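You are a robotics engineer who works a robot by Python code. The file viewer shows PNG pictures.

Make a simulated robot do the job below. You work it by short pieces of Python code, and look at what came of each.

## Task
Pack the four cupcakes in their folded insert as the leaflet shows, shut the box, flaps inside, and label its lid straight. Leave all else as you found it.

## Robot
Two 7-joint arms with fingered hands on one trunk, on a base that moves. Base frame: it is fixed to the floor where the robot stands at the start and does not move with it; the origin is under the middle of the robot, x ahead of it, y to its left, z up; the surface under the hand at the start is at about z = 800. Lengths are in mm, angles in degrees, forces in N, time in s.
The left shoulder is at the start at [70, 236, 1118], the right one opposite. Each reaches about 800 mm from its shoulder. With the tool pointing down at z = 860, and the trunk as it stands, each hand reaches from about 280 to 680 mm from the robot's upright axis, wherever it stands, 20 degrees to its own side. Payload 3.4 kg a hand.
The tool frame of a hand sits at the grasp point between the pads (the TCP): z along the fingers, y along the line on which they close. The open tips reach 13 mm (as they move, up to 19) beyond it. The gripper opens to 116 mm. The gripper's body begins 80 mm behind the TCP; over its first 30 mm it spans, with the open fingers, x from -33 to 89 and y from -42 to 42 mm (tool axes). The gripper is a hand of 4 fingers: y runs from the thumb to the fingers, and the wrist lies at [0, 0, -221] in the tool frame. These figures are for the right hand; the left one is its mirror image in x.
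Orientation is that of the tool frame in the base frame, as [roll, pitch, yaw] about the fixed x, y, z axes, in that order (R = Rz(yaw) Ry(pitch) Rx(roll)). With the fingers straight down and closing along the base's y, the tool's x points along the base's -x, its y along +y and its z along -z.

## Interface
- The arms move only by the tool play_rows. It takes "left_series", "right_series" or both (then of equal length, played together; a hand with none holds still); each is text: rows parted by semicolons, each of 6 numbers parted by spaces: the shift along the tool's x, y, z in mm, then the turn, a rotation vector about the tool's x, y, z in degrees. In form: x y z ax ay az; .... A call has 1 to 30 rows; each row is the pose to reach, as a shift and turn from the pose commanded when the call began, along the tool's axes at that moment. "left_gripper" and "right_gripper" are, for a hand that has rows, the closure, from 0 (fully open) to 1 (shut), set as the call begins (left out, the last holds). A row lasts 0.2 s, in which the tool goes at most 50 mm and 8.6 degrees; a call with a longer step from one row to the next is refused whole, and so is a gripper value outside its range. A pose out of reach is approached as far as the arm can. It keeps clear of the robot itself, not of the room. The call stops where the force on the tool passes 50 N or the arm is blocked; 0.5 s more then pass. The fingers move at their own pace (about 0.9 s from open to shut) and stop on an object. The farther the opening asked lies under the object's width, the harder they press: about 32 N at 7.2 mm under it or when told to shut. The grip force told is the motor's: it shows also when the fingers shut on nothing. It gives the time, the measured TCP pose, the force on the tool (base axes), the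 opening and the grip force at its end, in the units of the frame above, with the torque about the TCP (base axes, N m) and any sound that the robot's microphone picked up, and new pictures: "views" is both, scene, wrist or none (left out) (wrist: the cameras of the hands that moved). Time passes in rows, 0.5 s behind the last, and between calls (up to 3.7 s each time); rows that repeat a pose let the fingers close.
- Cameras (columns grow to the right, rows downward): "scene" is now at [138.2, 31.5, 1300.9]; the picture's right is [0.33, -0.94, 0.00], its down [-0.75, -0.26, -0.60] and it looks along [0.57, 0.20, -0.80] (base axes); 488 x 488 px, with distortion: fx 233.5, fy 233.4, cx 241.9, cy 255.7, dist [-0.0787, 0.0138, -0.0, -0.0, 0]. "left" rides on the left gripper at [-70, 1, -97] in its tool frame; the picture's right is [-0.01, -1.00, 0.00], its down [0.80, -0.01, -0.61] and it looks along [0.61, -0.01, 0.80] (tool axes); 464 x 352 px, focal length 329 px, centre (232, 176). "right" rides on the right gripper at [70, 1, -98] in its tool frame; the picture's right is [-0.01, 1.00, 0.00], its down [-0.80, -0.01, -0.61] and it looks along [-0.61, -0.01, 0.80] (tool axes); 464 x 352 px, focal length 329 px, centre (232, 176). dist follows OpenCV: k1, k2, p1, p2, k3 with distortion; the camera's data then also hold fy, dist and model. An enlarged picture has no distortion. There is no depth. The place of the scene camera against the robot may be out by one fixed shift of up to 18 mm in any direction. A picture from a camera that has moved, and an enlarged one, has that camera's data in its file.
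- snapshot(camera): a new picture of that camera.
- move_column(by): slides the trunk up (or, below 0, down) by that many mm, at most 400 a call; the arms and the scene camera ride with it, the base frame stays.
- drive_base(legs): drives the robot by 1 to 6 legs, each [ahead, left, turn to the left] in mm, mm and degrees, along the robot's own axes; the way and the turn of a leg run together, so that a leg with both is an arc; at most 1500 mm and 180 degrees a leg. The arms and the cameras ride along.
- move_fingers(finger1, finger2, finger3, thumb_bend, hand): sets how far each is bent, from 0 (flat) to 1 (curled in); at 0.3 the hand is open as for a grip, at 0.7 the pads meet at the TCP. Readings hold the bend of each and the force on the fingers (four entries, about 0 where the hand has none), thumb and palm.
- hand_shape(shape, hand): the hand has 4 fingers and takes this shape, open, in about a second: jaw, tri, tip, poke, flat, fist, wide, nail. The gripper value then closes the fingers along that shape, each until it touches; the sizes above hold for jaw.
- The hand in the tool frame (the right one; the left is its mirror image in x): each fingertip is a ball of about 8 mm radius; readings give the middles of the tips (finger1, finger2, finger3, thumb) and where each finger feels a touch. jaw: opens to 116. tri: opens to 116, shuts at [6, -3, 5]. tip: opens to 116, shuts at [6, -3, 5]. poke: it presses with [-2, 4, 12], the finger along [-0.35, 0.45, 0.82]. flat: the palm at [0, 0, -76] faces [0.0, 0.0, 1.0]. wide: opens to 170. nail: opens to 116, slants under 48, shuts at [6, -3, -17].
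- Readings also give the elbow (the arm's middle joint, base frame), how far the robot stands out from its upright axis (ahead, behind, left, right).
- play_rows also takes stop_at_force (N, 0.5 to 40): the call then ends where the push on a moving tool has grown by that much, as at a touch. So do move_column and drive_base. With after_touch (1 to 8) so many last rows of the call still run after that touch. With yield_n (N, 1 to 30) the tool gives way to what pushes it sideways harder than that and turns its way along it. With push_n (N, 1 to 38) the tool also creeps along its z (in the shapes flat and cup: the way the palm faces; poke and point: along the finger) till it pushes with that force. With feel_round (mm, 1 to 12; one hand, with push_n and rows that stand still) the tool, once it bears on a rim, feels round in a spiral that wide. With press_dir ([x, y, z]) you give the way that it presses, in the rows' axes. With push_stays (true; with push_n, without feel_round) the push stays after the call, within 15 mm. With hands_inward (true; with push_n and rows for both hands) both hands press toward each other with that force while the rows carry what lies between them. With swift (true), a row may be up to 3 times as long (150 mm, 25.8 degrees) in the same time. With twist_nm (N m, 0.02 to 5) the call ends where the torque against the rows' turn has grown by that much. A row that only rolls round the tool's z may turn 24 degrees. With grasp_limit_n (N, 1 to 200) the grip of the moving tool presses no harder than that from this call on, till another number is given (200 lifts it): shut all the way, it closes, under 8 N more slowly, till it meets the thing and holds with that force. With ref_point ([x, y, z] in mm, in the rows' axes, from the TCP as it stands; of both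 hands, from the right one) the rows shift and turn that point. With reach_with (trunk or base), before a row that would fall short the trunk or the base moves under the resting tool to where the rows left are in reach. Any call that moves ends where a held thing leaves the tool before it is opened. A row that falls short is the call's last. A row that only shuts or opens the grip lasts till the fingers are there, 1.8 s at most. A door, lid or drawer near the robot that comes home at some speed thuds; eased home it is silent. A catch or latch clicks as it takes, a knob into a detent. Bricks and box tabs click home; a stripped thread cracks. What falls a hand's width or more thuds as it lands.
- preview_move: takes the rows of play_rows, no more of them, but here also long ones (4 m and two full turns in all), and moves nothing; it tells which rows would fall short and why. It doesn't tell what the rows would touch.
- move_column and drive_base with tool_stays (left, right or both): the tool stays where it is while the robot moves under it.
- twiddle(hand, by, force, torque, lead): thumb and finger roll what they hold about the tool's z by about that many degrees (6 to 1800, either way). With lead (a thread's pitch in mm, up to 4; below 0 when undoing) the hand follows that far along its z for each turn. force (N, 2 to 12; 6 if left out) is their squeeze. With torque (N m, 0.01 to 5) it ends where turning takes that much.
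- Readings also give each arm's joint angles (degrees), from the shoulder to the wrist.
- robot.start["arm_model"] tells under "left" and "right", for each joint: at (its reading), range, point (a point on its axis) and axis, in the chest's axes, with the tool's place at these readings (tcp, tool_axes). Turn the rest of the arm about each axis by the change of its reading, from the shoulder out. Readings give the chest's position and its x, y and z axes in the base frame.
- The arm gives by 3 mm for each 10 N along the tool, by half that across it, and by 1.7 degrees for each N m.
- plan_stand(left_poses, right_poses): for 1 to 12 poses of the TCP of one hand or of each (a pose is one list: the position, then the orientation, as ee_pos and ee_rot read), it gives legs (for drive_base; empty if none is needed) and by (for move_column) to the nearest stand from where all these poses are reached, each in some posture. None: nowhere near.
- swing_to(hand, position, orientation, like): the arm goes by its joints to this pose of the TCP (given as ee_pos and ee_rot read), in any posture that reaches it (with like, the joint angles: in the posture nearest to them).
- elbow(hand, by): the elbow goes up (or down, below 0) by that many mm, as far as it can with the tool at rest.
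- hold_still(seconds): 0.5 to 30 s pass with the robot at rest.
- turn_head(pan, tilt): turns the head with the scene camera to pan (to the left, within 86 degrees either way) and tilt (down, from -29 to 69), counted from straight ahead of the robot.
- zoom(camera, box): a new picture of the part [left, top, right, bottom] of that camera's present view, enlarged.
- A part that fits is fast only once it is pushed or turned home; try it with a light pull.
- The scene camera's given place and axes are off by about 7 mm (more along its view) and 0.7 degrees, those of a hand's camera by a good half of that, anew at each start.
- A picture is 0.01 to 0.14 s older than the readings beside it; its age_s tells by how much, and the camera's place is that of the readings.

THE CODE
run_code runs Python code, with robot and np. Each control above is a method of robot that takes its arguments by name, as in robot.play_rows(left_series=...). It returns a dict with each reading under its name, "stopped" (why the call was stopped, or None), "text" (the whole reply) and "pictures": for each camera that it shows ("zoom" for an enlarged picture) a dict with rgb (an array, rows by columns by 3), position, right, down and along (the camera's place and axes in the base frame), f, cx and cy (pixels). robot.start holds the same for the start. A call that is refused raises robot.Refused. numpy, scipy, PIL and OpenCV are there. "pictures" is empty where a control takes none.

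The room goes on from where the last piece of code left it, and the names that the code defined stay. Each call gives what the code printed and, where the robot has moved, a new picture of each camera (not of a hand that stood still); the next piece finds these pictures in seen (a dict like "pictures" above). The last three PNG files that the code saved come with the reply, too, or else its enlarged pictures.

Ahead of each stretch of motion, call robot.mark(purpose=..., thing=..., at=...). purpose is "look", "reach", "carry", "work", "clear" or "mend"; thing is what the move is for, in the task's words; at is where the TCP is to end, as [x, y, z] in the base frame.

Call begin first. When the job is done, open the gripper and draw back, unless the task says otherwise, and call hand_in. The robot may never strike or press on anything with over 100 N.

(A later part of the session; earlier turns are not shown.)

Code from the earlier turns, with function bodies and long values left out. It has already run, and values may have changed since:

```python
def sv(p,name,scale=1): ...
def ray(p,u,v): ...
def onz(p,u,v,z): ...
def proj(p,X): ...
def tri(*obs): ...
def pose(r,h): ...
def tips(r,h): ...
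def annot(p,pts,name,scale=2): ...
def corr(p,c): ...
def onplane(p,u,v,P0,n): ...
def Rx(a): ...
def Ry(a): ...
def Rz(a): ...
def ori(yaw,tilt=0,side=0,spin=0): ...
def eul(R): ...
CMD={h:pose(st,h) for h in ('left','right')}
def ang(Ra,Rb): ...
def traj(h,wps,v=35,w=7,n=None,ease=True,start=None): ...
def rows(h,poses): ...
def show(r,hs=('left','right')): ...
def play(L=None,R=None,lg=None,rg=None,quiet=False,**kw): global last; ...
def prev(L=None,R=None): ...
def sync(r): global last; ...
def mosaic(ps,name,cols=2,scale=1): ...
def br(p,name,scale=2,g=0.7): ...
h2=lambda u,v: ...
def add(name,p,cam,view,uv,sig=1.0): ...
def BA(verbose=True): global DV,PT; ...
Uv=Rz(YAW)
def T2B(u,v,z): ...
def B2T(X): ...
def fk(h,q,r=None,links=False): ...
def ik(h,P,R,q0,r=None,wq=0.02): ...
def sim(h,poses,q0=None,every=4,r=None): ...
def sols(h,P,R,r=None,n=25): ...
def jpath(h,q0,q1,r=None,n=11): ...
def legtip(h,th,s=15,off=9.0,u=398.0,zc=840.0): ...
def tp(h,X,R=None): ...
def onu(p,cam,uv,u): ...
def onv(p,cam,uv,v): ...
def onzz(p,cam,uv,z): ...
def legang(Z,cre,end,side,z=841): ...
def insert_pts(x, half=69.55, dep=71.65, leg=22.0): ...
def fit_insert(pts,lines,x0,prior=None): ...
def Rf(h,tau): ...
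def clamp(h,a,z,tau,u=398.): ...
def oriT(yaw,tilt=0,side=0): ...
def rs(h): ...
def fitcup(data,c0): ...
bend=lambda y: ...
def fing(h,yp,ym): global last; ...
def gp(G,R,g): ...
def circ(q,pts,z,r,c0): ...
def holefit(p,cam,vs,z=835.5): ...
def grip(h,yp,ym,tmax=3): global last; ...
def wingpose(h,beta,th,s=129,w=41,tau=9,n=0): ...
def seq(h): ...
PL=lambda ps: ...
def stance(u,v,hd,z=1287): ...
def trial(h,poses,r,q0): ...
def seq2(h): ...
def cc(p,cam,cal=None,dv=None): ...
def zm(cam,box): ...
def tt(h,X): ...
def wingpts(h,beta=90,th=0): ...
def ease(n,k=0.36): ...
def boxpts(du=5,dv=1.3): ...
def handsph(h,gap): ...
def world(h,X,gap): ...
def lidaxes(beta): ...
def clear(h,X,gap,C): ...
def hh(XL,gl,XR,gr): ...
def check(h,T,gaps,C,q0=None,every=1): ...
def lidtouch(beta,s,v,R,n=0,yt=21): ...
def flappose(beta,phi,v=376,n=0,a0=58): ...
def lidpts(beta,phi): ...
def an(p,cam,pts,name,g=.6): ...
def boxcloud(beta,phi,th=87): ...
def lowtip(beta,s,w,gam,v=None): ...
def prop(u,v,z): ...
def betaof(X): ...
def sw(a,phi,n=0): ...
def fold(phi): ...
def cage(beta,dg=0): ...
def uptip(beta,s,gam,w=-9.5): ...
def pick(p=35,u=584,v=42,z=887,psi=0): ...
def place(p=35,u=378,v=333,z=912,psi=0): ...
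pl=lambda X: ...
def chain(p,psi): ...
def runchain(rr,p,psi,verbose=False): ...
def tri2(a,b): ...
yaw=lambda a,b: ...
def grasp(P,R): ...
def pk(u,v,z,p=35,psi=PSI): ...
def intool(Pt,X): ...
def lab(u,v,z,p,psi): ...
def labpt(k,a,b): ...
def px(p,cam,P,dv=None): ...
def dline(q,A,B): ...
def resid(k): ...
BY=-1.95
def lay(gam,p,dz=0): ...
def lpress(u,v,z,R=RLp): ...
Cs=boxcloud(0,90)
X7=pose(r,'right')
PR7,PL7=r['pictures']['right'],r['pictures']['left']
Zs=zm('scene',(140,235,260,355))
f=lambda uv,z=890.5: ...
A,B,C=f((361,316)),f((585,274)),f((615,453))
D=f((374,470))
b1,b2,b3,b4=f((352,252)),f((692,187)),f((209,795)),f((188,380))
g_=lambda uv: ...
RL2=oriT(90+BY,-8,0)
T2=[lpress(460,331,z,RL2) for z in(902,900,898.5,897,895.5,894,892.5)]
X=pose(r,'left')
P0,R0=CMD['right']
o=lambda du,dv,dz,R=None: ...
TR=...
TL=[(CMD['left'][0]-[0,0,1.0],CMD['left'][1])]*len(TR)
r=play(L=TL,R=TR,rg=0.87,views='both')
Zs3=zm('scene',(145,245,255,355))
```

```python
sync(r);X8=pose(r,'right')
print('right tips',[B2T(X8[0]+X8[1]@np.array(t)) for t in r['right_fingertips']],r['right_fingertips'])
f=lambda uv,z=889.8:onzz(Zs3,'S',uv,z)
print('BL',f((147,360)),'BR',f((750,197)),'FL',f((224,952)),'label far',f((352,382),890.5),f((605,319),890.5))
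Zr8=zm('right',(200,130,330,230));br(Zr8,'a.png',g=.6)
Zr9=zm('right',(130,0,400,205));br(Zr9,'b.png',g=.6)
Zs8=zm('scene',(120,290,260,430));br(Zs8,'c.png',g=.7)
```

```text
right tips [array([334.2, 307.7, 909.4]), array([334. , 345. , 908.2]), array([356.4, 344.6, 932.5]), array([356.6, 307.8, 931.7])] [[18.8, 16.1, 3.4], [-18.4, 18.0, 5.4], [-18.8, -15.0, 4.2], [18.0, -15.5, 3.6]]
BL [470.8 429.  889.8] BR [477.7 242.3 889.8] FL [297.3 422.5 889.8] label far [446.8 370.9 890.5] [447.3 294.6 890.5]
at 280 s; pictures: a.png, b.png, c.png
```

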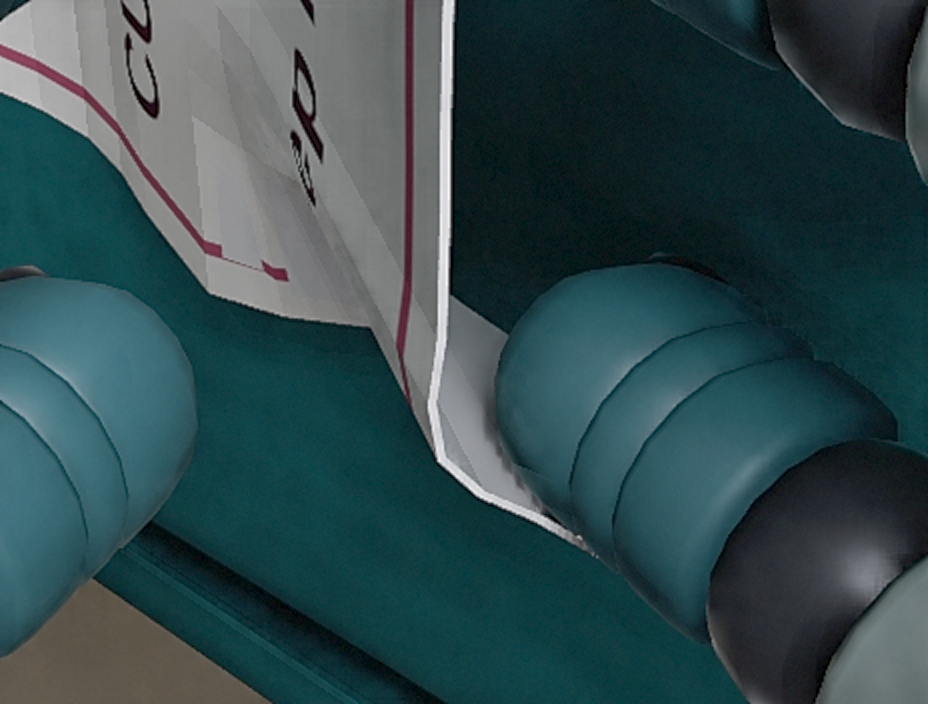

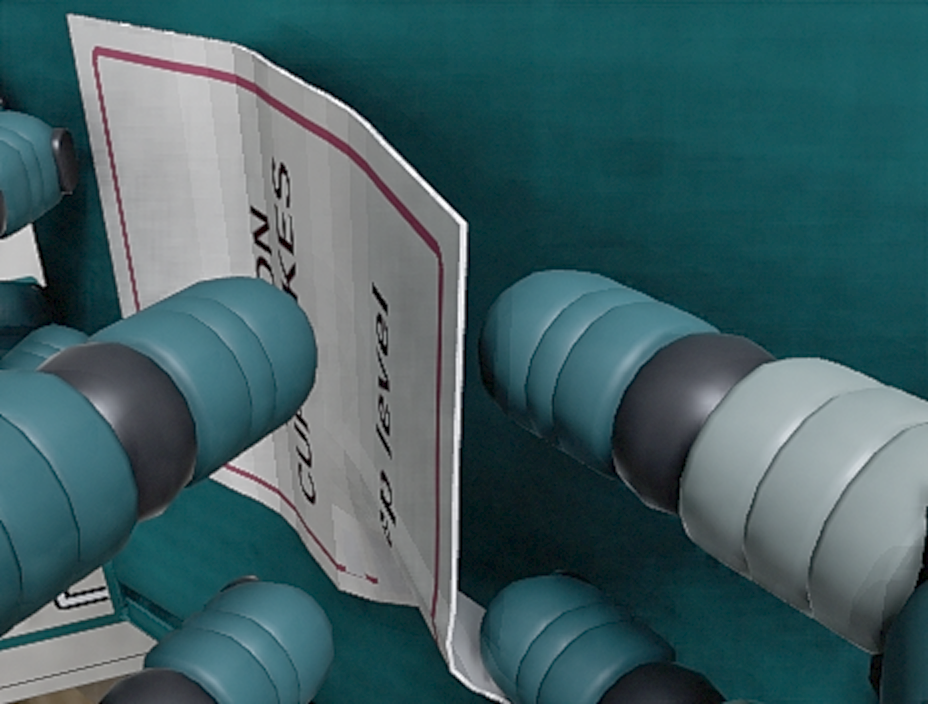

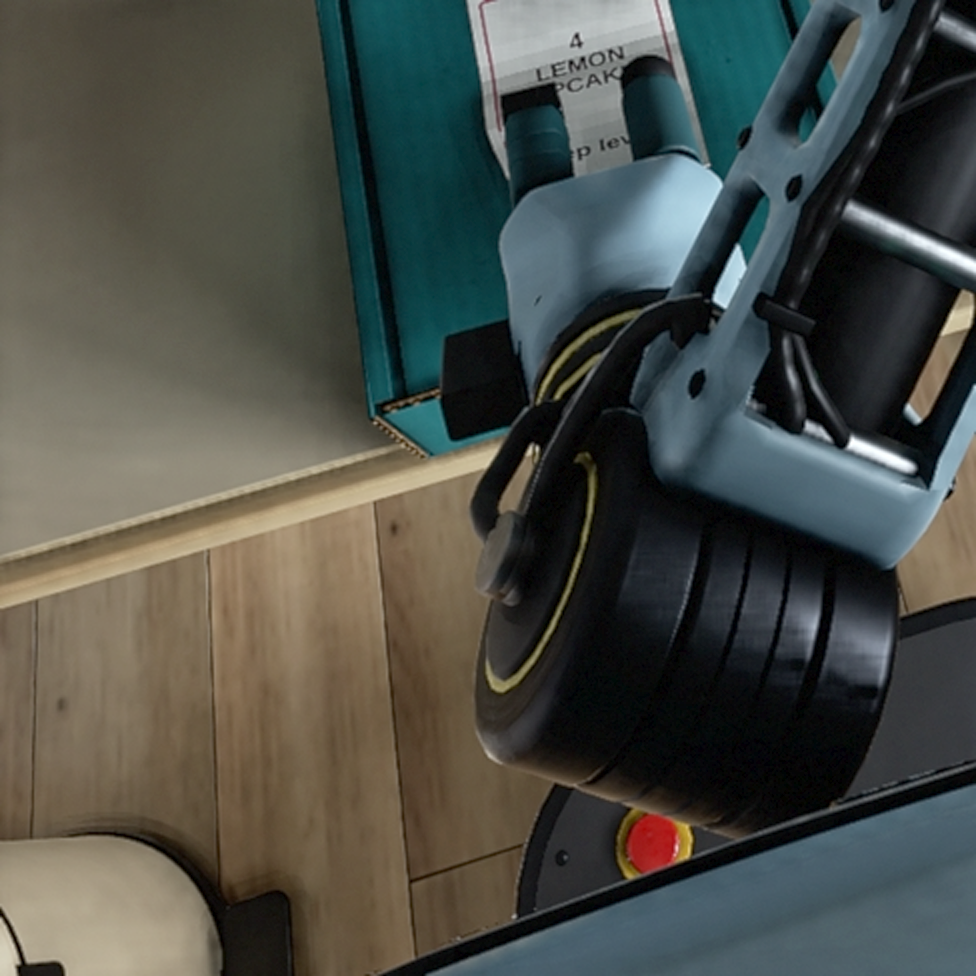

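```python
print('mat edge',onzz(Zs8,'S',(100,526),811.4),onzz(Zs8,'S',(380,449),811.4),'table edge',onzz(Zs8,'S',(100,565),808),'box FL bottom',onzz(Zs8,'S',(428,457),811.4))
RL3=oriT(90+1,-18,0);YT3=11
def farpair(u,v,z,R=RL3): return (T2B(u,v,z)-R@np.array([0,-YT3,4.7]),R)
wl=[farpair(466,331,909,oriT(89,-10,0)),farpair(442,332,914,oriT(90,-15,0)),farpair(424,332.5,903)]
TL=traj('left',wl,v=14,w=4);print(len(TL),[round(hh(X,6,X8,17)) for X in TL]);prev(L=TL)
f2=X8[0]+X8[1]@np.array([0,17,4.5])
def rpull(du,dv,dz,dp,dy=0):
    R=Uv@Rz(dy)@Ry(dp)@Uv.T@X8[1];return (f2+Uv@np.array([du,dv,dz],float)-R@np.array([0,17,4.5]),R)
print(Uv.T@rpull(0,0,0,14)[1][:,2])
wr=[rpull(-8,0,1,4),rpull(-18,-1,3,9),rpull(-30,-3,6,15),rpull(-40,-8,12,20)]
TR=traj('right',wr,v=5,w=3,ease=False);print(len(TR),[round(hh(farpair(424,332.5,898.5),6,X,17)) for X in TR]);prev(R=TR)
```

```text
mat edge [307.1 542.5 811.4] [306.2 438.9 811.4] table edge [294.4 543.8 808. ] box FL bottom [298.4 421.4 811.4]
5 [48, 44, 32, 22, 15]
every row is in reach
left fingertips at the last pose, as now bent (base frame): [[494.0, 203.0, 910.0], [483.0, 167.0, 910.0], [502.0, 161.0, 903.0], [515.0, 196.0, 902.0]]
[ 0.5  0.  -0.9]
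8 [18, 21, 24, 27, 31, 34, 37, 39]
every row is in reach
right fingertips at the last pose, as now bent (base frame): [[374.0, 189.0, 923.0], [385.0, 226.0, 923.0], [413.0, 216.0, 938.0], [402.0, 180.0, 936.0]]
at 280 s; pictures: scene
```

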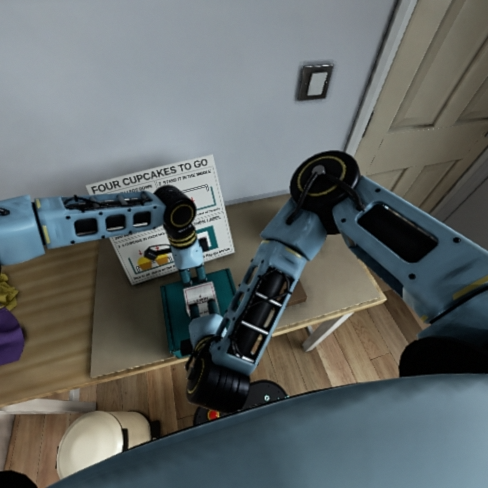

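```python
robot.mark(purpose='mend',thing='the label that sticks to a finger',at=[float(x) for x in farpair(424,332.5,898.5)[0]])
r=play(L=TL,quiet=True);CMD['left']=pose(r,'left')
pd=CMD['left'][1].T@np.array([0,0,-1.])
r=play(L=[CMD['left']]*6,push_n=11,press_dir=[float(a) for a in pd],push_stays=True,views='both')
X=pose(r,'left');print([B2T(X[0]+X[1]@np.array(t)) for t in r['left_fingertips']],r['right_contact_force'],r['right_finger forces'])
br(robot.snapshot(camera='right')['pictures']['right'],'b.png',g=.7)
```

```text
t 283.1 stopped: None
  left pos [501.9, 179.8, 904.5] rot [162.2, 0.5, -107.8] F [2.8, 0.0, 12.3] M [0.01, -0.07, -0.02] gap 5.3 grip 0.0 ff [0.1, 0.1, 4.0, 0.1, 7.7, 0.1] 
    q [89.2, 15.1, -112.2, 85.1, 108.3, -74.7, -114.8] elbow [527.1, 439.5, 1231.9]
  * left_mean force [2.22, -0.21, 6.98]
  * left_still pressing with 11
  * left_touch [None, None, [22.2, -9.9, 13.0], [-16.1, -10.4, 13.3]]
  * right_mean force [-0.04, 0.07, -0.05]
  * right_touch [None, [-24.1, 10.5, 3.4], None, None]
  * left joints allow a turn about the tool's z of [50.0, -300.0]
[array([405.5, 349.5, 903.8]), array([406.5, 311.6, 903.7]), array([424.9, 312. , 898.1]), array([425.1, 350.3, 898.9])] [-0.2, 0.1, 0.0] [0.0, 0.4, 0.0, 0.0, 0.0, 0.0]
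at 283 s; pictures: scene, left, b.png
```

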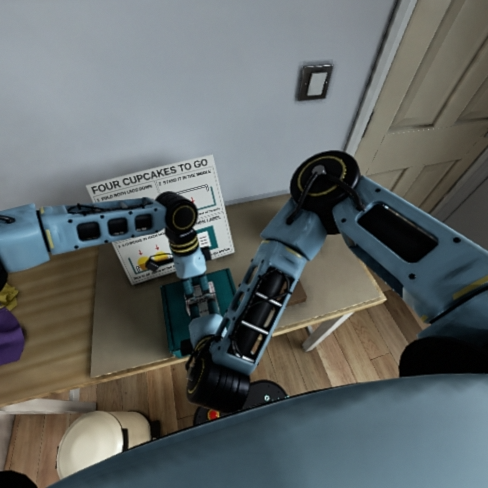

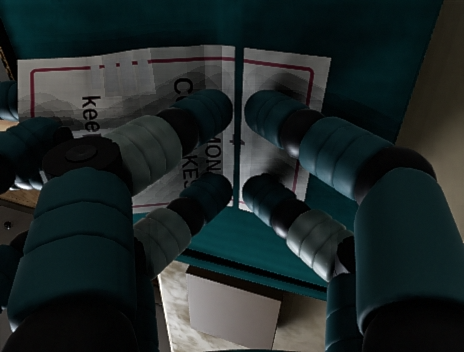

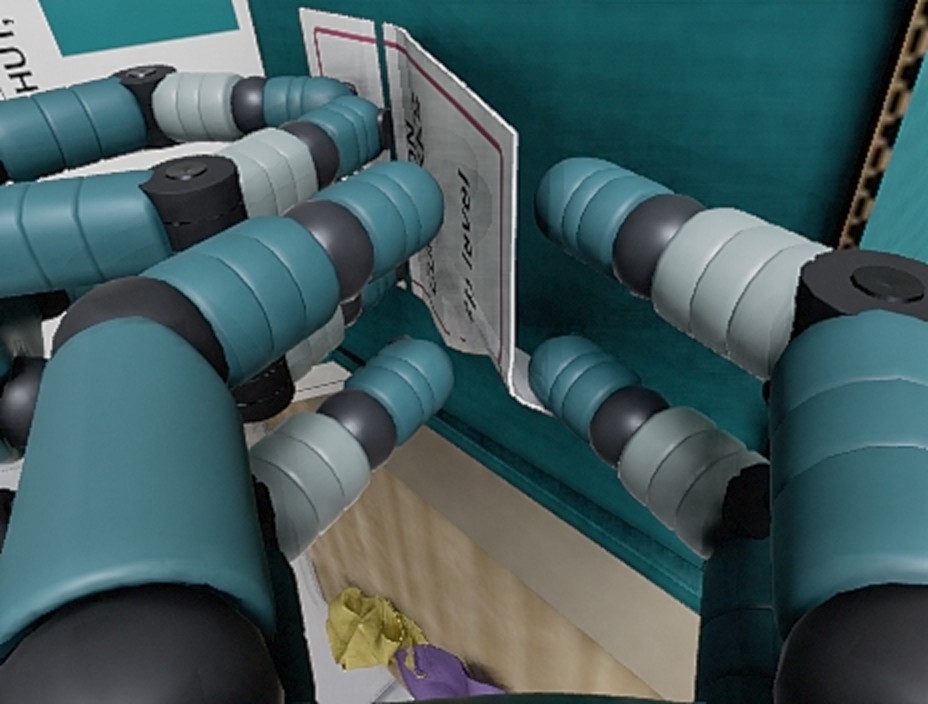

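```python
CMD['right']=pose(r,'right')
TR=traj('right',[rpull(-8,0,1,4),rpull(-20,-1,3,10)],v=4,w=3,ease=False);print(len(TR))
robot.mark(purpose='mend',thing='the label that sticks to a finger',at=[float(x) for x in TR[-1][0]])
r=play(R=TR,stop_at_force=6,views='both')
X=pose(r,'right');print([B2T(X[0]+X[1]@np.array(t)) for t in r['right_fingertips']],r['left_contact_force'],r['left_finger forces'])
br(r['pictures']['right'],'b.png',g=.7)
Zs3=zm('scene',(145,255,255,365));br(Zs3,'a.png',g=.8)
br(robot.snapshot(camera='left')['pictures']['left'],'c.png',g=.6)
```

```text
5
t 284.2 stopped: stopped in row 3 (right hand): the force on the tool changed by as much as was asked; the commanded pose now lies on the row's line, as far along as the tool got
  right pos [423.9, 198.1, 924.6] rot [-137.1, 2.2, -108.6] F [-0.3, 0.9, 0.2] M [0.0, 0.01, 0.02] gap 17.0 grip 0.1 ff [0.1, 0.0, 0.0, 0.0, 0.0, 0.0] 
    q [85.3, -1.6, -121.4, 126.0, 35.2, -98.3, -41.8] elbow [369.5, -19.5, 1208.9]
  * left_still pressing with 11
  * left_touch [None, None, [20.4, -11.9, 13.9], [-16.8, -12.0, 13.4]]
  * right joints allow a turn about the tool's z of [290.0, -110.0]
  * stopped in row 3 (right hand) the force on the tool changed by as much as was asked; the commanded pose now lies on the row's line, as far along as the tool got
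[array([329.3, 305.1, 910.2]), array([328.9, 343. , 910.7]), array([351.8, 342.1, 932.5]), array([351.8, 305.3, 931.8])] [-3.3, 2.4, 11.5] [0.0, 0.0, 6.2, 0.1, 5.5, 0.0]
at 284 s; pictures: scene, right, b.png, a.png, c.png
```

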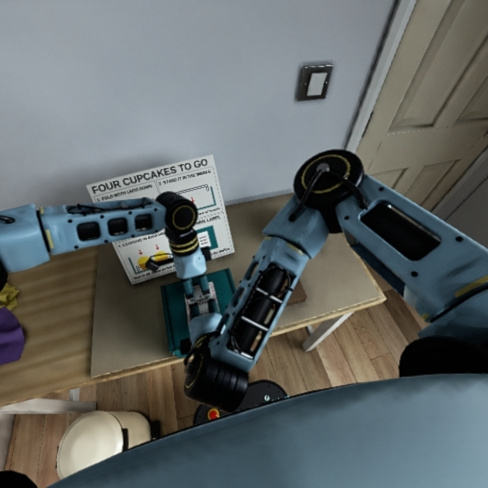

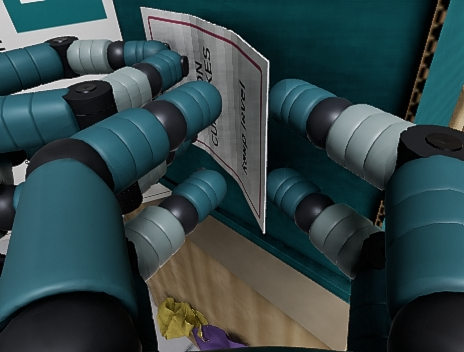

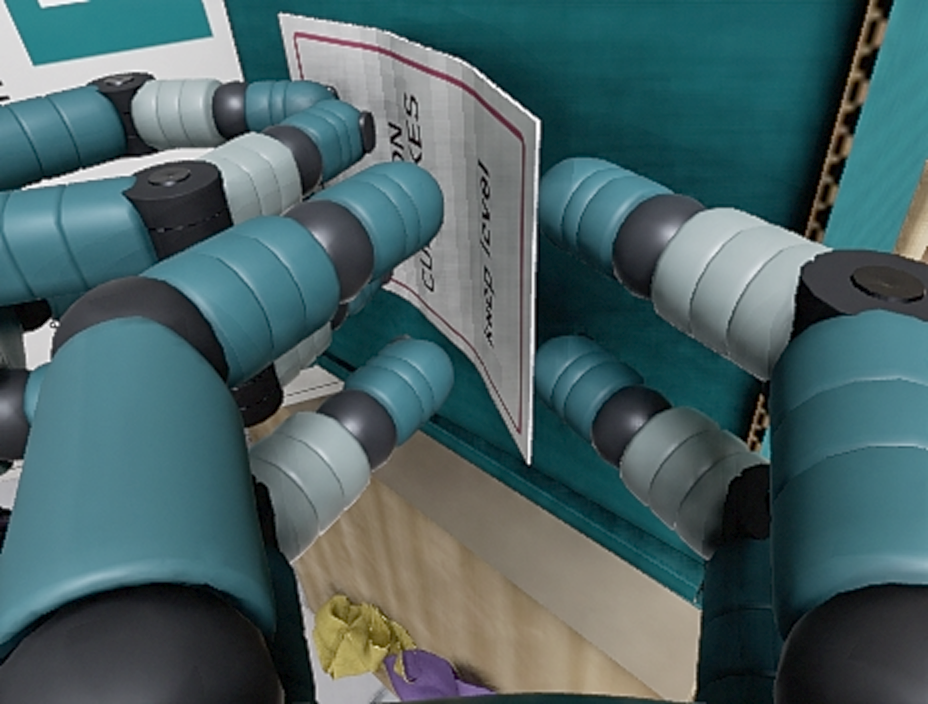

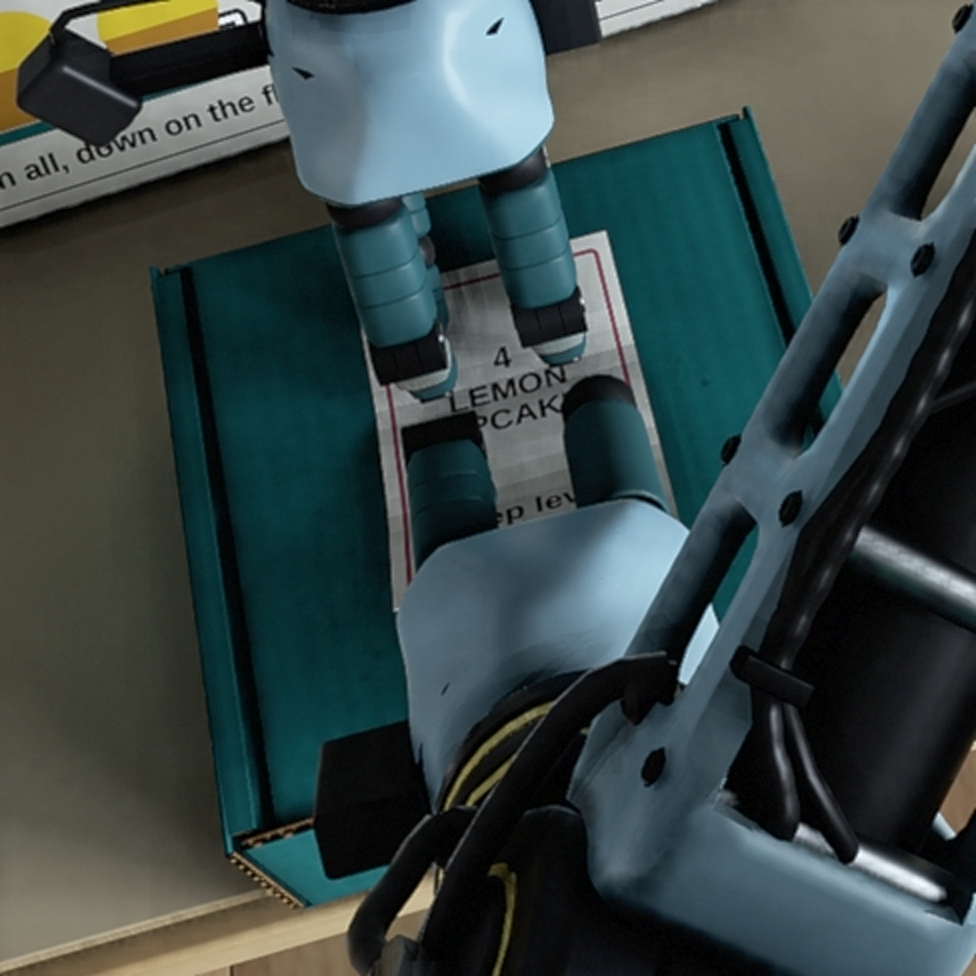

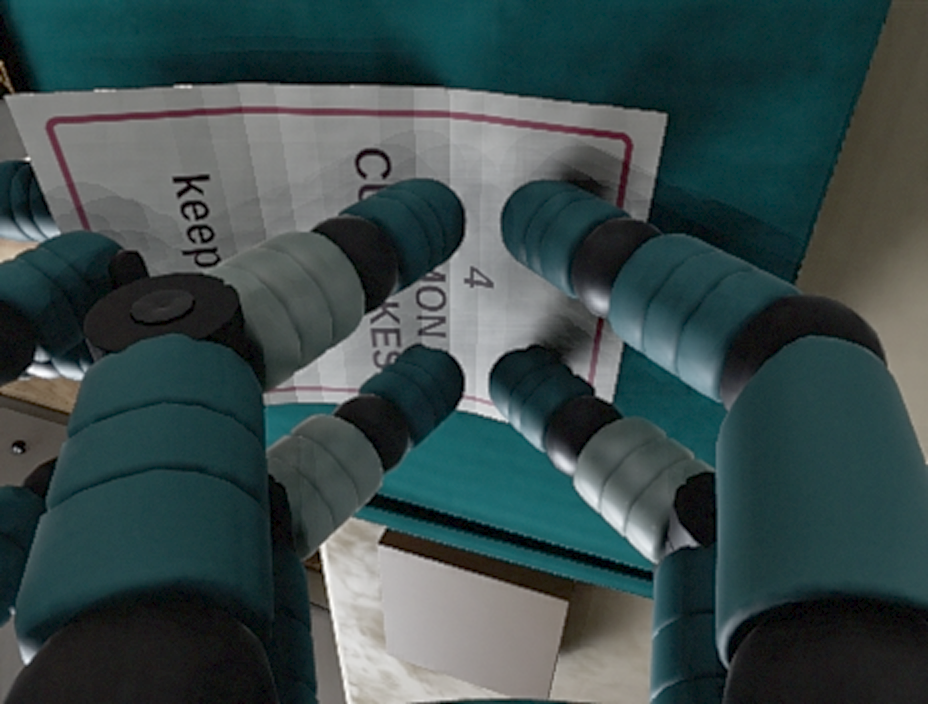

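```python
CMD['right']=pose(r,'right')
T1=traj('right',[rpull(-18,-3,1,9),rpull(-34,-4,3,17)],v=5,w=3,ease=False)
ok=lambda **k: robot.preview_move(**k)['text']
t=ok(right_series=rows('right',T1));print(t[:200])
T2=traj('right',[rpull(-44,-22,22,24,0),(T2B(320,230,975),oriT(62,12,0)),(T2B(340,150,995),oriT(40,5,0))],start=T1[-1],v=32,w=7)
t2=ok(right_series=rows('right',T1+T2));print(len(T1),len(T2),t2[:300],[round(hh(pose(r,'left'),6,X,17)) for X in T1+T2])
if t.startswith('every') and t2.startswith('every'):
    r=play(R=T1,stop_at_force=5,views='wrist')
    br(r['pictures']['right'],'b.png',g=.7)
    ff=r['right_finger forces']
    if not r['stopped'] and max(ff)<0.35:
        robot.mark(purpose='clear',thing='the label',at=[float(x) for x in T2[-1][0]])
        r=play(R=T2,views='both')
    Zs3=zm('scene',(145,255,255,365));br(Zs3,'a.png',g=.8)
    br(robot.snapshot(camera='left')['pictures']['left'],'c.png',g=.6)
```

```text
every row is in reach
right fingertips at the last pose, as now bent (base frame): [[385.0, 192.0, 913.0], [397.0, 228.0, 913.0], [423.0, 219.0, 928.0], [411.0, 183.0, 927.0]]
6 11 every row is in reach
right fingertips at the last pose, as now bent (base frame): [[350.0, 41.0, 989.0], [385.0, 56.0, 990.0], [396.0, 27.0, 993.0], [362.0, 12.0, 990.0]] [21, 24, 26, 29, 32, 34, 41, 41, 39, 40, 47, 60, 78, 90, 103, 115, 125]
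t 286.1 stopped: None
  right pos [401.1, 207.0, 925.0] rot [-151.9, 2.7, -108.9] F [0.0, -0.3, -0.6] M [0.0, -0.01, 0.04] gap 16.6 grip 0.1 ff [0.0, 0.1, 0.0, 0.0, 0.0, 0.1] 
    q [84.9, 5.3, -114.1, 128.5, 46.5, -90.3, -49.0] elbow [364.5, -53.2, 1210.8]
  * left_still pressing with 11
  * left_touch [None, None, [20.6, -12.7, 14.4], [-15.9, -11.8, 14.3]]
  * right joints allow a turn about the tool's z of [290.0, -140.0]
t 289.7 stopped: None
  right pos [371.9, 35.9, 994.1] rot [-176.8, 3.9, -158.4] F [0.3, -0.2, -0.7] M [-0.01, -0.03, 0.02] gap 16.6 grip 0.0 ff [0.0, 0.0, 0.0, 0.0, 0.0, 0.0] 
    q [87.8, 56.8, -95.7, 141.0, 78.2, -85.6, -45.3] elbow [203.1, -222.6, 1236.5]
  * left_still pressing with 11
  * left_touch [None, None, [19.9, -12.3, 13.7], [-16.8, -11.7, 13.8]]
  * right joints allow a turn about the tool's z of [220.0, -120.0]
at 290 s; pictures: scene, right, b.png, a.png, c.png
```

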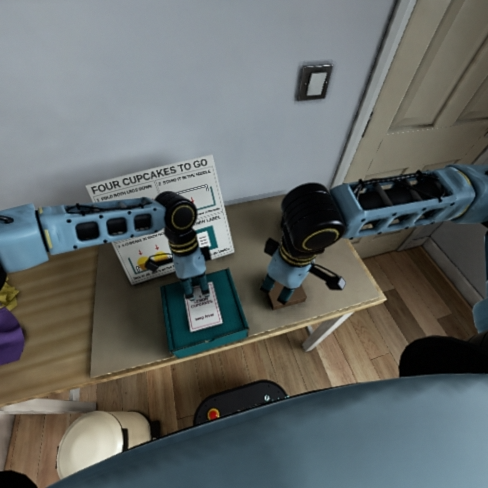

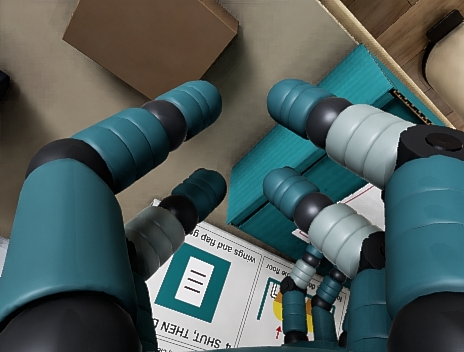

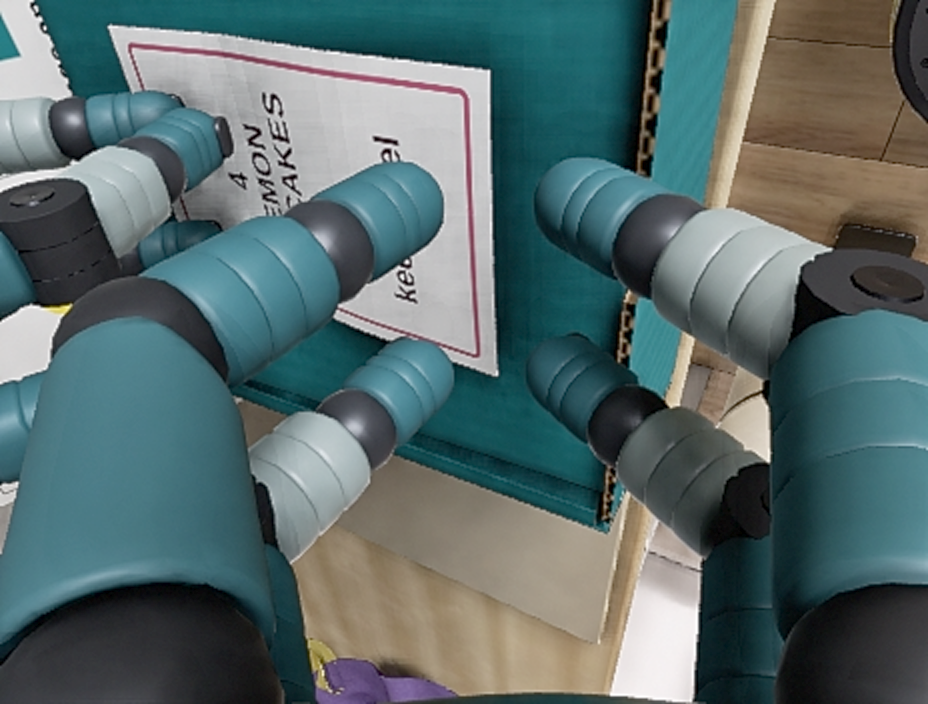

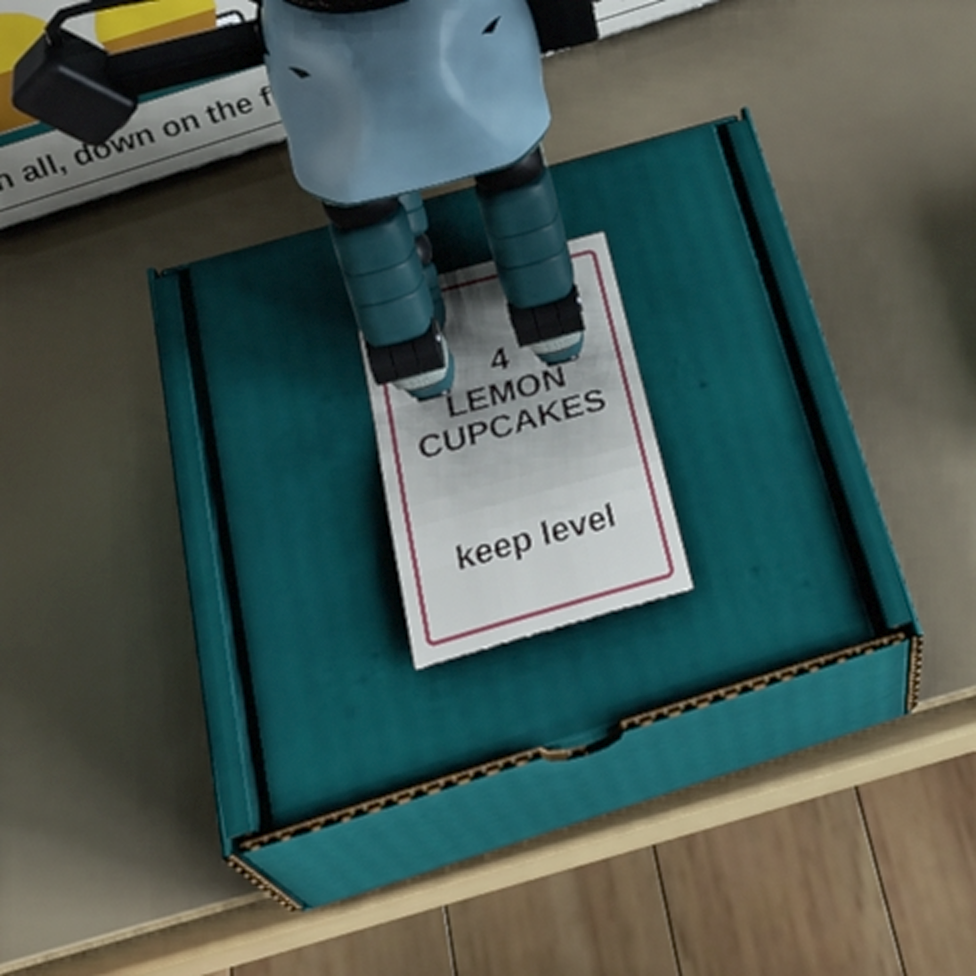

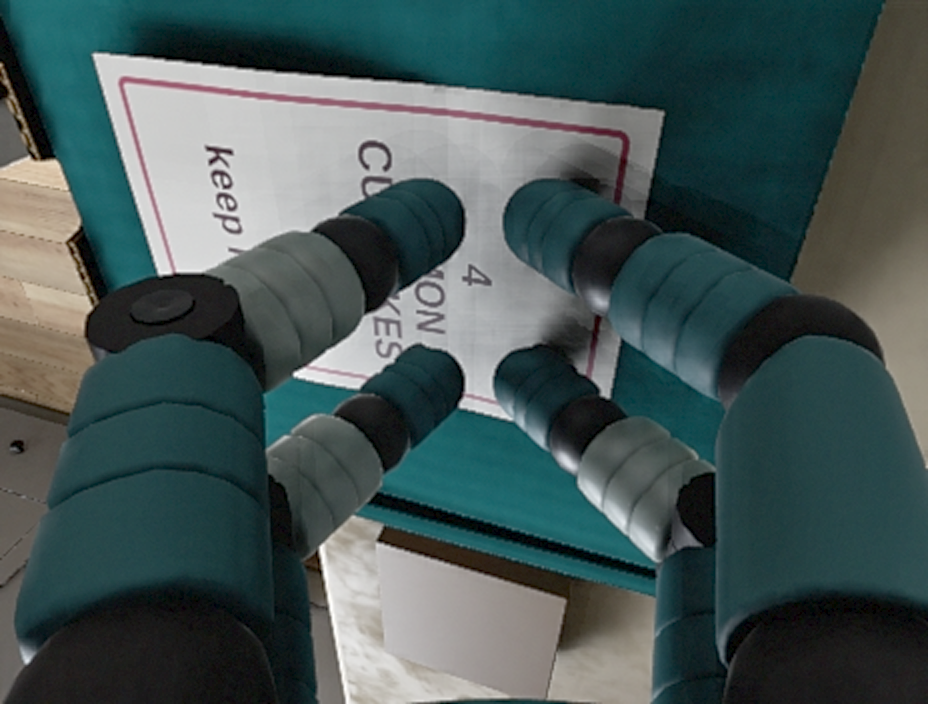

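```python
f=lambda uv,z=889.8:onzz(Zs3,'S',uv,z)
print('box',f((147,270)),f((746,108)),f((921,636)),f((224,858)),'label',f((604,232),890.3),f((415,668),897),f((692,588),897))
CMD['left']=pose(r,'left')
RL4=oriT(90+1,-10,0)
def dab(u,v,F=9,lift=908):
    global r
    X=CMD['left'];c=B2T(X[0]+X[1]@np.array([0,-YT3,4.7]))
    T=traj('left',[farpair(c[0]-2,c[1],lift,X[1]),farpair((c[0]+u)/2,(c[1]+v)/2,lift+2,RL4),farpair(u,v,902,RL4)],v=14,w=4,ease=False)
    t=ok(left_series=rows('left',T));assert t.startswith('every'),t
    r=play(L=T,quiet=True);CMD['left']=pose(r,'left')
    pd=CMD['left'][1].T@np.array([0,0,-1.])
    r=play(L=[CMD['left']]*5,push_n=F,press_dir=[float(a) for a in pd],quiet=True)
    X=pose(r,'left');print([B2T(X[0]+X[1]@np.array(t)) for t in r['left_fingertips'][2:]],r['left_contact_force'],r['left_finger forces'],r['stopped'],[k for k in r if 'sound' in k])
robot.mark(purpose='work',thing='the label on the lid',at=[float(x) for x in farpair(350,331,897,RL4)[0]])
dab(388,331.5)
dab(351,331,lift=909)
Zs3=zm('scene',(145,255,255,365));br(Zs3,'a.png',g=.8)
br(robot.snapshot(camera='left')['pictures']['left'],'c.png',g=.6)
Zr3=zm('right',(220,130,400,267));br(Zr3,'b.png',g=.7)
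```

```text
box [470.7 429.3 889.8] [477.5 242.8 889.8] [303.8 236.3 889.8] [297.2 422.5 889.8] label [446.2 294.5 890.3] [329.3 367.8 897. ] [330.5 292.7 897. ]
[array([387.2, 313.5, 898.5]), array([385.8, 350.9, 898.2])] [1.9, 0.9, 8.7] [0.0, 0.1, 2.6, 0.0, 5.7, 0.0] None []
[array([351.6, 313. , 896.8]), array([351. , 350.2, 897.3])] [2.8, 1.3, 9.0] [0.1, 0.0, 3.5, 0.0, 4.6, 0.0] None []
at 295 s; pictures: scene, left, a.png, c.png, b.png
```

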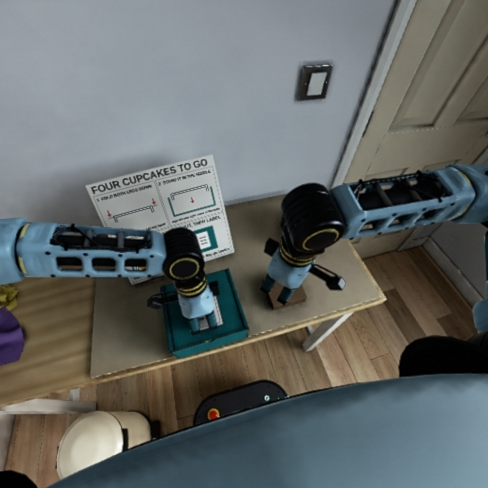

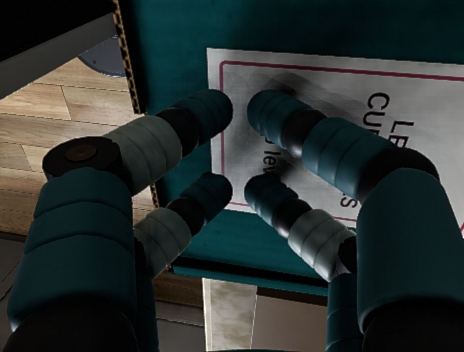

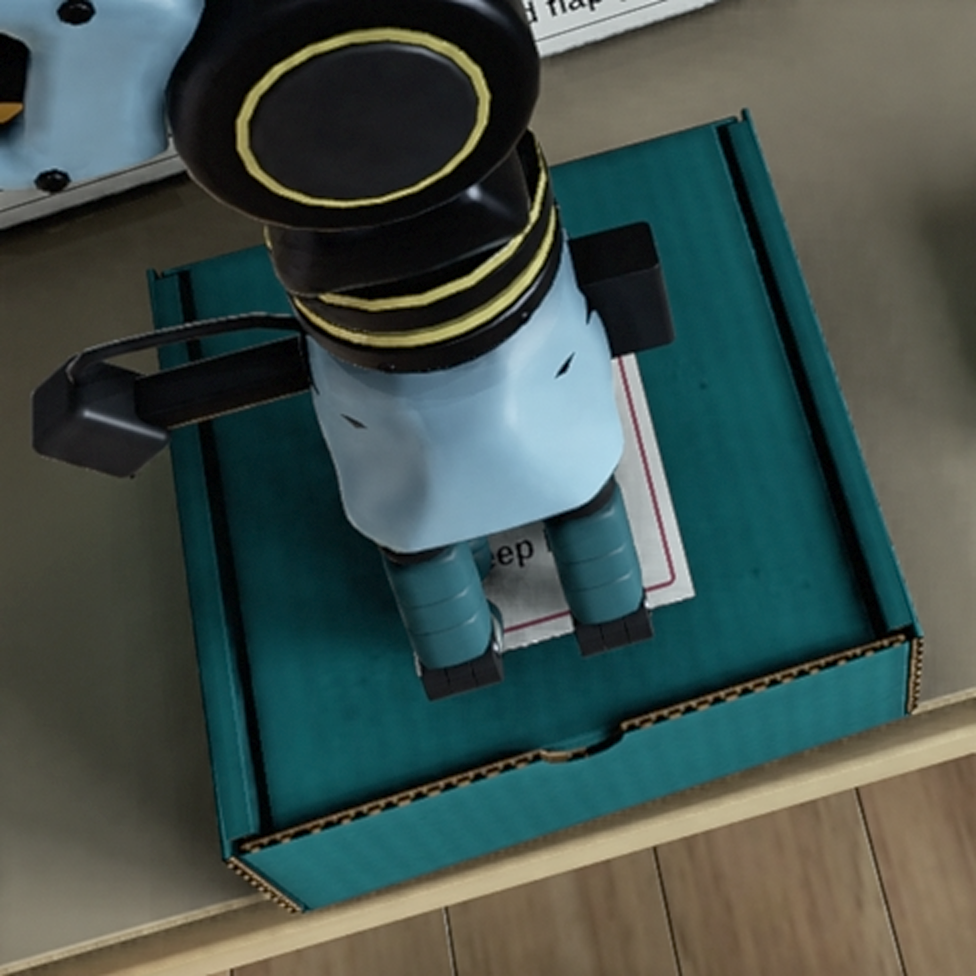

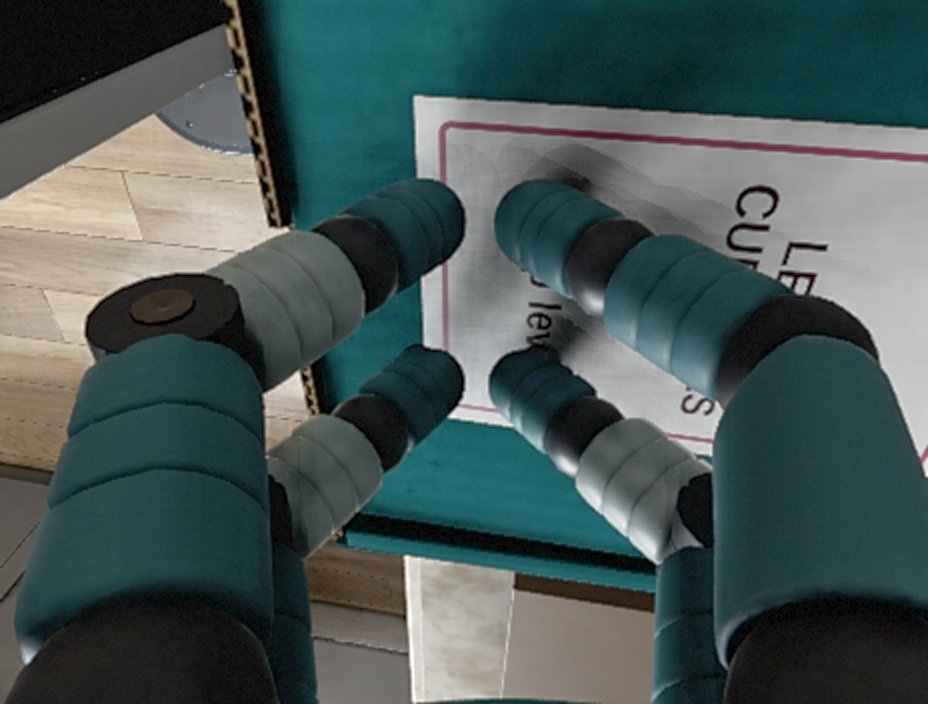

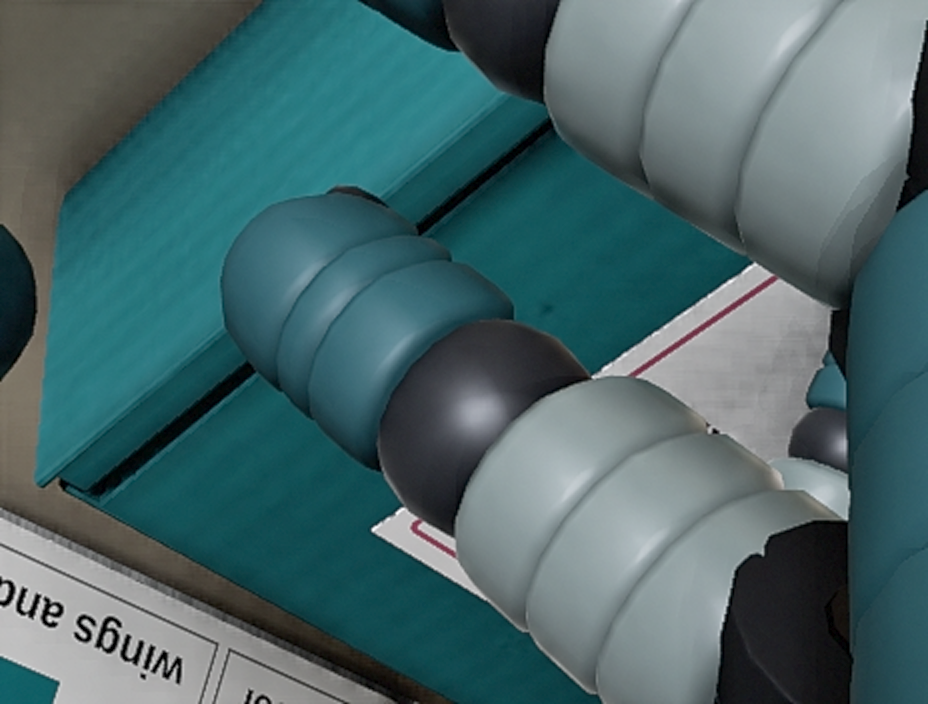

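```python
CMD['left']=pose(r,'left');P0,R0=CMD['left'];pd=R0.T@np.array([0,0,-1.])
T=[(P0+Uv@np.array([a,b,0.]),R0) for a,b in[(0,2),(1,7),(4,11),(10,13),(18,13.3),(26,13.5),(33,13.7),(37,13.8)]]
robot.mark(purpose='work',thing='the label on the lid',at=[float(x) for x in T[-1][0]])
r=play(L=T,push_n=7,press_dir=[float(a) for a in pd],views='both')
X=pose(r,'left');print([B2T(X[0]+X[1]@np.array(t)) for t in r['left_fingertips'][2:]])
Zs3=zm('scene',(145,250,255,360));br(Zs3,'a.png',g=.8);br(r['pictures']['left'],'c.png',g=.6)
```

```text
t 297.2 stopped: None
  left pos [465.4, 206.2, 904.3] rot [169.8, 0.2, -108.2] F [-3.9, 0.9, 9.6] M [0.0, -0.04, 0.0] gap 6.2 grip 0.2 ff [0.0, 0.0, 4.4, 0.0, 5.2, 0.0] 
    q [92.1, 22.1, -114.4, 104.6, 96.6, -68.4, -100.7] elbow [531.0, 470.9, 1242.9]
  * left_touch [None, None, [19.7, -11.2, 14.7], [-15.2, -11.3, 14.1]]
  * left joints allow a turn about the tool's z of [70.0, -290.0]
[array([384.6, 325.1, 898.8]), array([384.4, 363.5, 898.8])]
at 297 s; pictures: scene, left, a.png, c.png
```

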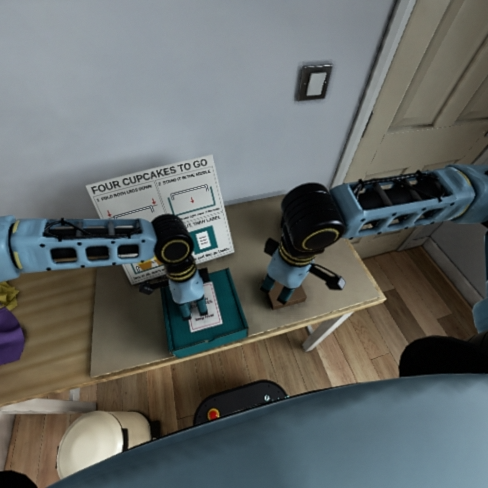

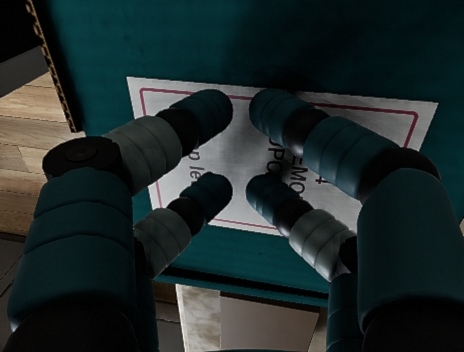

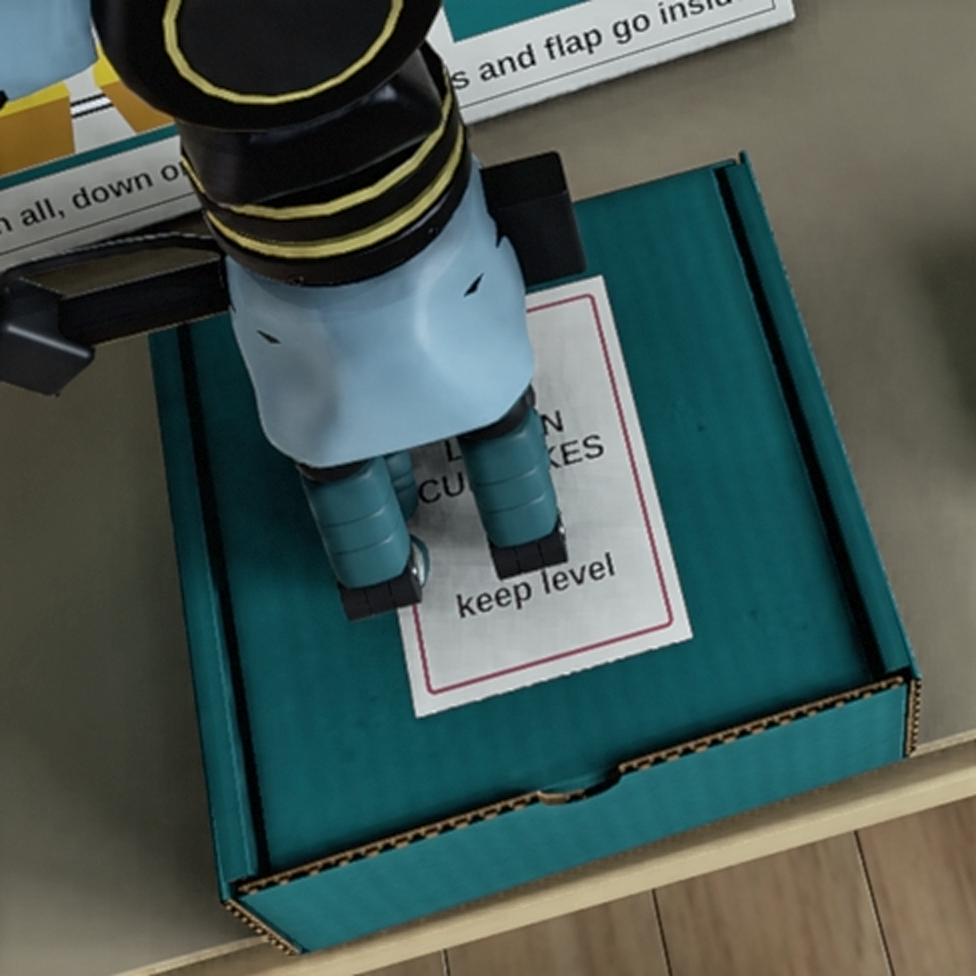

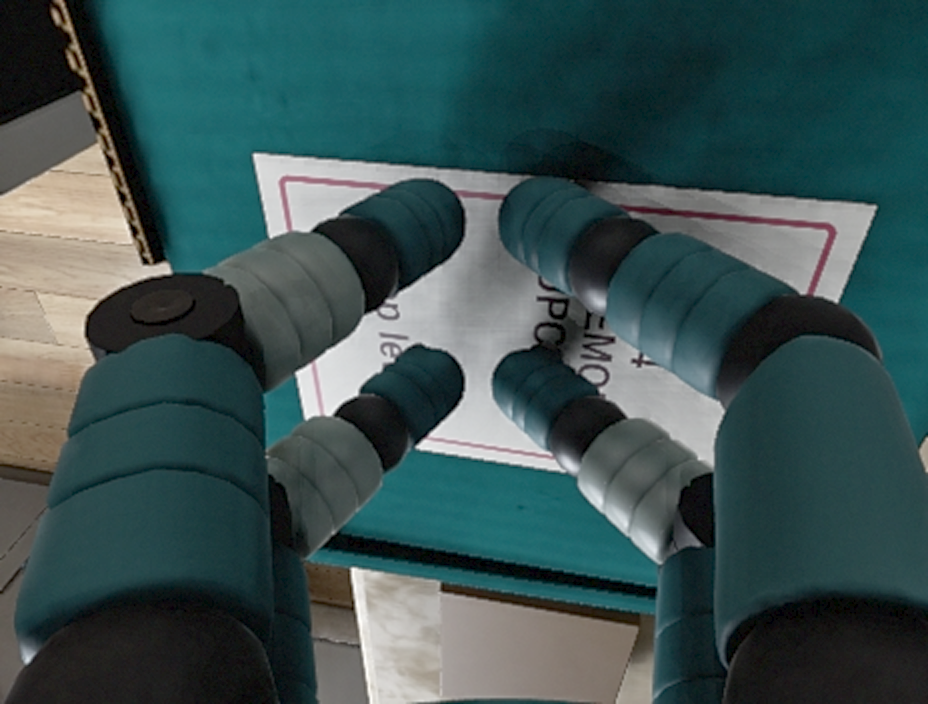

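```python
CMD['left']=pose(r,'left');P0,R0=CMD['left'];pd=R0.T@np.array([0,0,-1.])
T=[(P0+Uv@np.array([a,b,0.]),R0) for a,b in[(6,-.3),(15,-.8),(25,-1.2),(35,-1.6),(44,-2),(50,-2)]]
robot.mark(purpose='work',thing='the label on the lid',at=[float(x) for x in T[-1][0]])
r=play(L=T,push_n=7,press_dir=[float(a) for a in pd])
X=pose(r,'left');CMD['left']=X;print([B2T(X[0]+X[1]@np.array(t)) for t in r['left_fingertips'][2:]])
RL5=oriT(90,18,0)
def nearpair(u,v,z,R=RL5,yt=58): return (T2B(u,v,z)-R@np.array([0,yt,4.8]),R)
T0=[(X[0]+[0,0,8],X[1]),(X[0]+[0,0,20],X[1])]
T1=traj('left',[(T2B(385,338,945),oriT(90,4,0)),nearpair(279,332,905),nearpair(281,331,875)],start=T0[-1],v=22,w=5)
T2=traj('left',[nearpair(323.5,336,875)],start=T1[-1],v=6)
t=ok(left_series=rows('left',T0+T1+T2));print(len(T1),len(T2),t[:260])
for Y in (T0+T1+T2)[::2]: print(B2T(Y[0]+Y[1]@np.array([0,58,4.8])),B2T(Y[0]+Y[1]@np.array([0,-58,4.8])))
Zs3=zm('scene',(145,250,255,360));br(Zs3,'a.png',g=.8)
```

```text
t 298.9 stopped: None
  left pos [513.1, 187.5, 906.3] rot [169.8, 0.2, -108.3] F [-2.9, 0.0, 8.1] M [-0.04, -0.03, 0.02] gap 5.5 grip 0.0 ff [0.0, 0.1, 4.0, 0.0, 4.9, 0.1] 
    q [90.2, 19.4, -111.8, 92.4, 99.4, -71.6, -109.9] elbow [531.1, 457.7, 1238.6]
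  * left_touch [None, None, [19.1, -11.9, 13.8], [-16.3, -11.8, 13.5]]
  * left joints allow a turn about the tool's z of [60.0, -300.0]
[array([435.7, 323.5, 899.6]), array([435.5, 360.8, 899.4])]
9 9 every row is in reach
left fingertips at the last pose, as now bent (base frame): [[465.0, 219.0, 887.0], [453.0, 183.0, 887.0], [473.0, 176.0, 893.0], [485.0, 213.0, 893.0]]
[368.  341.7 919.8] [482.1 342.6 899.3]
[361.2 341.2 935.4] [476.2 341.9 920.1]
[340.4 339.3 938.8] [456.4 339.5 938.2]
[302.  335.  926.5] [416.2 335.  946.5]
[279.  332.  902.3] [389.3 332.  938.2]
[281. 331. 875.] [391.3 331.  910.8]
[288.  331.8 875. ] [398.4 331.8 910.8]
[299.1 333.1 875. ] [409.4 333.1 910.8]
[311.4 334.6 875. ] [421.8 334.6 910.8]
[320.3 335.6 875. ] [430.7 335.6 910.8]
at 299 s; pictures: scene, left, a.png
```

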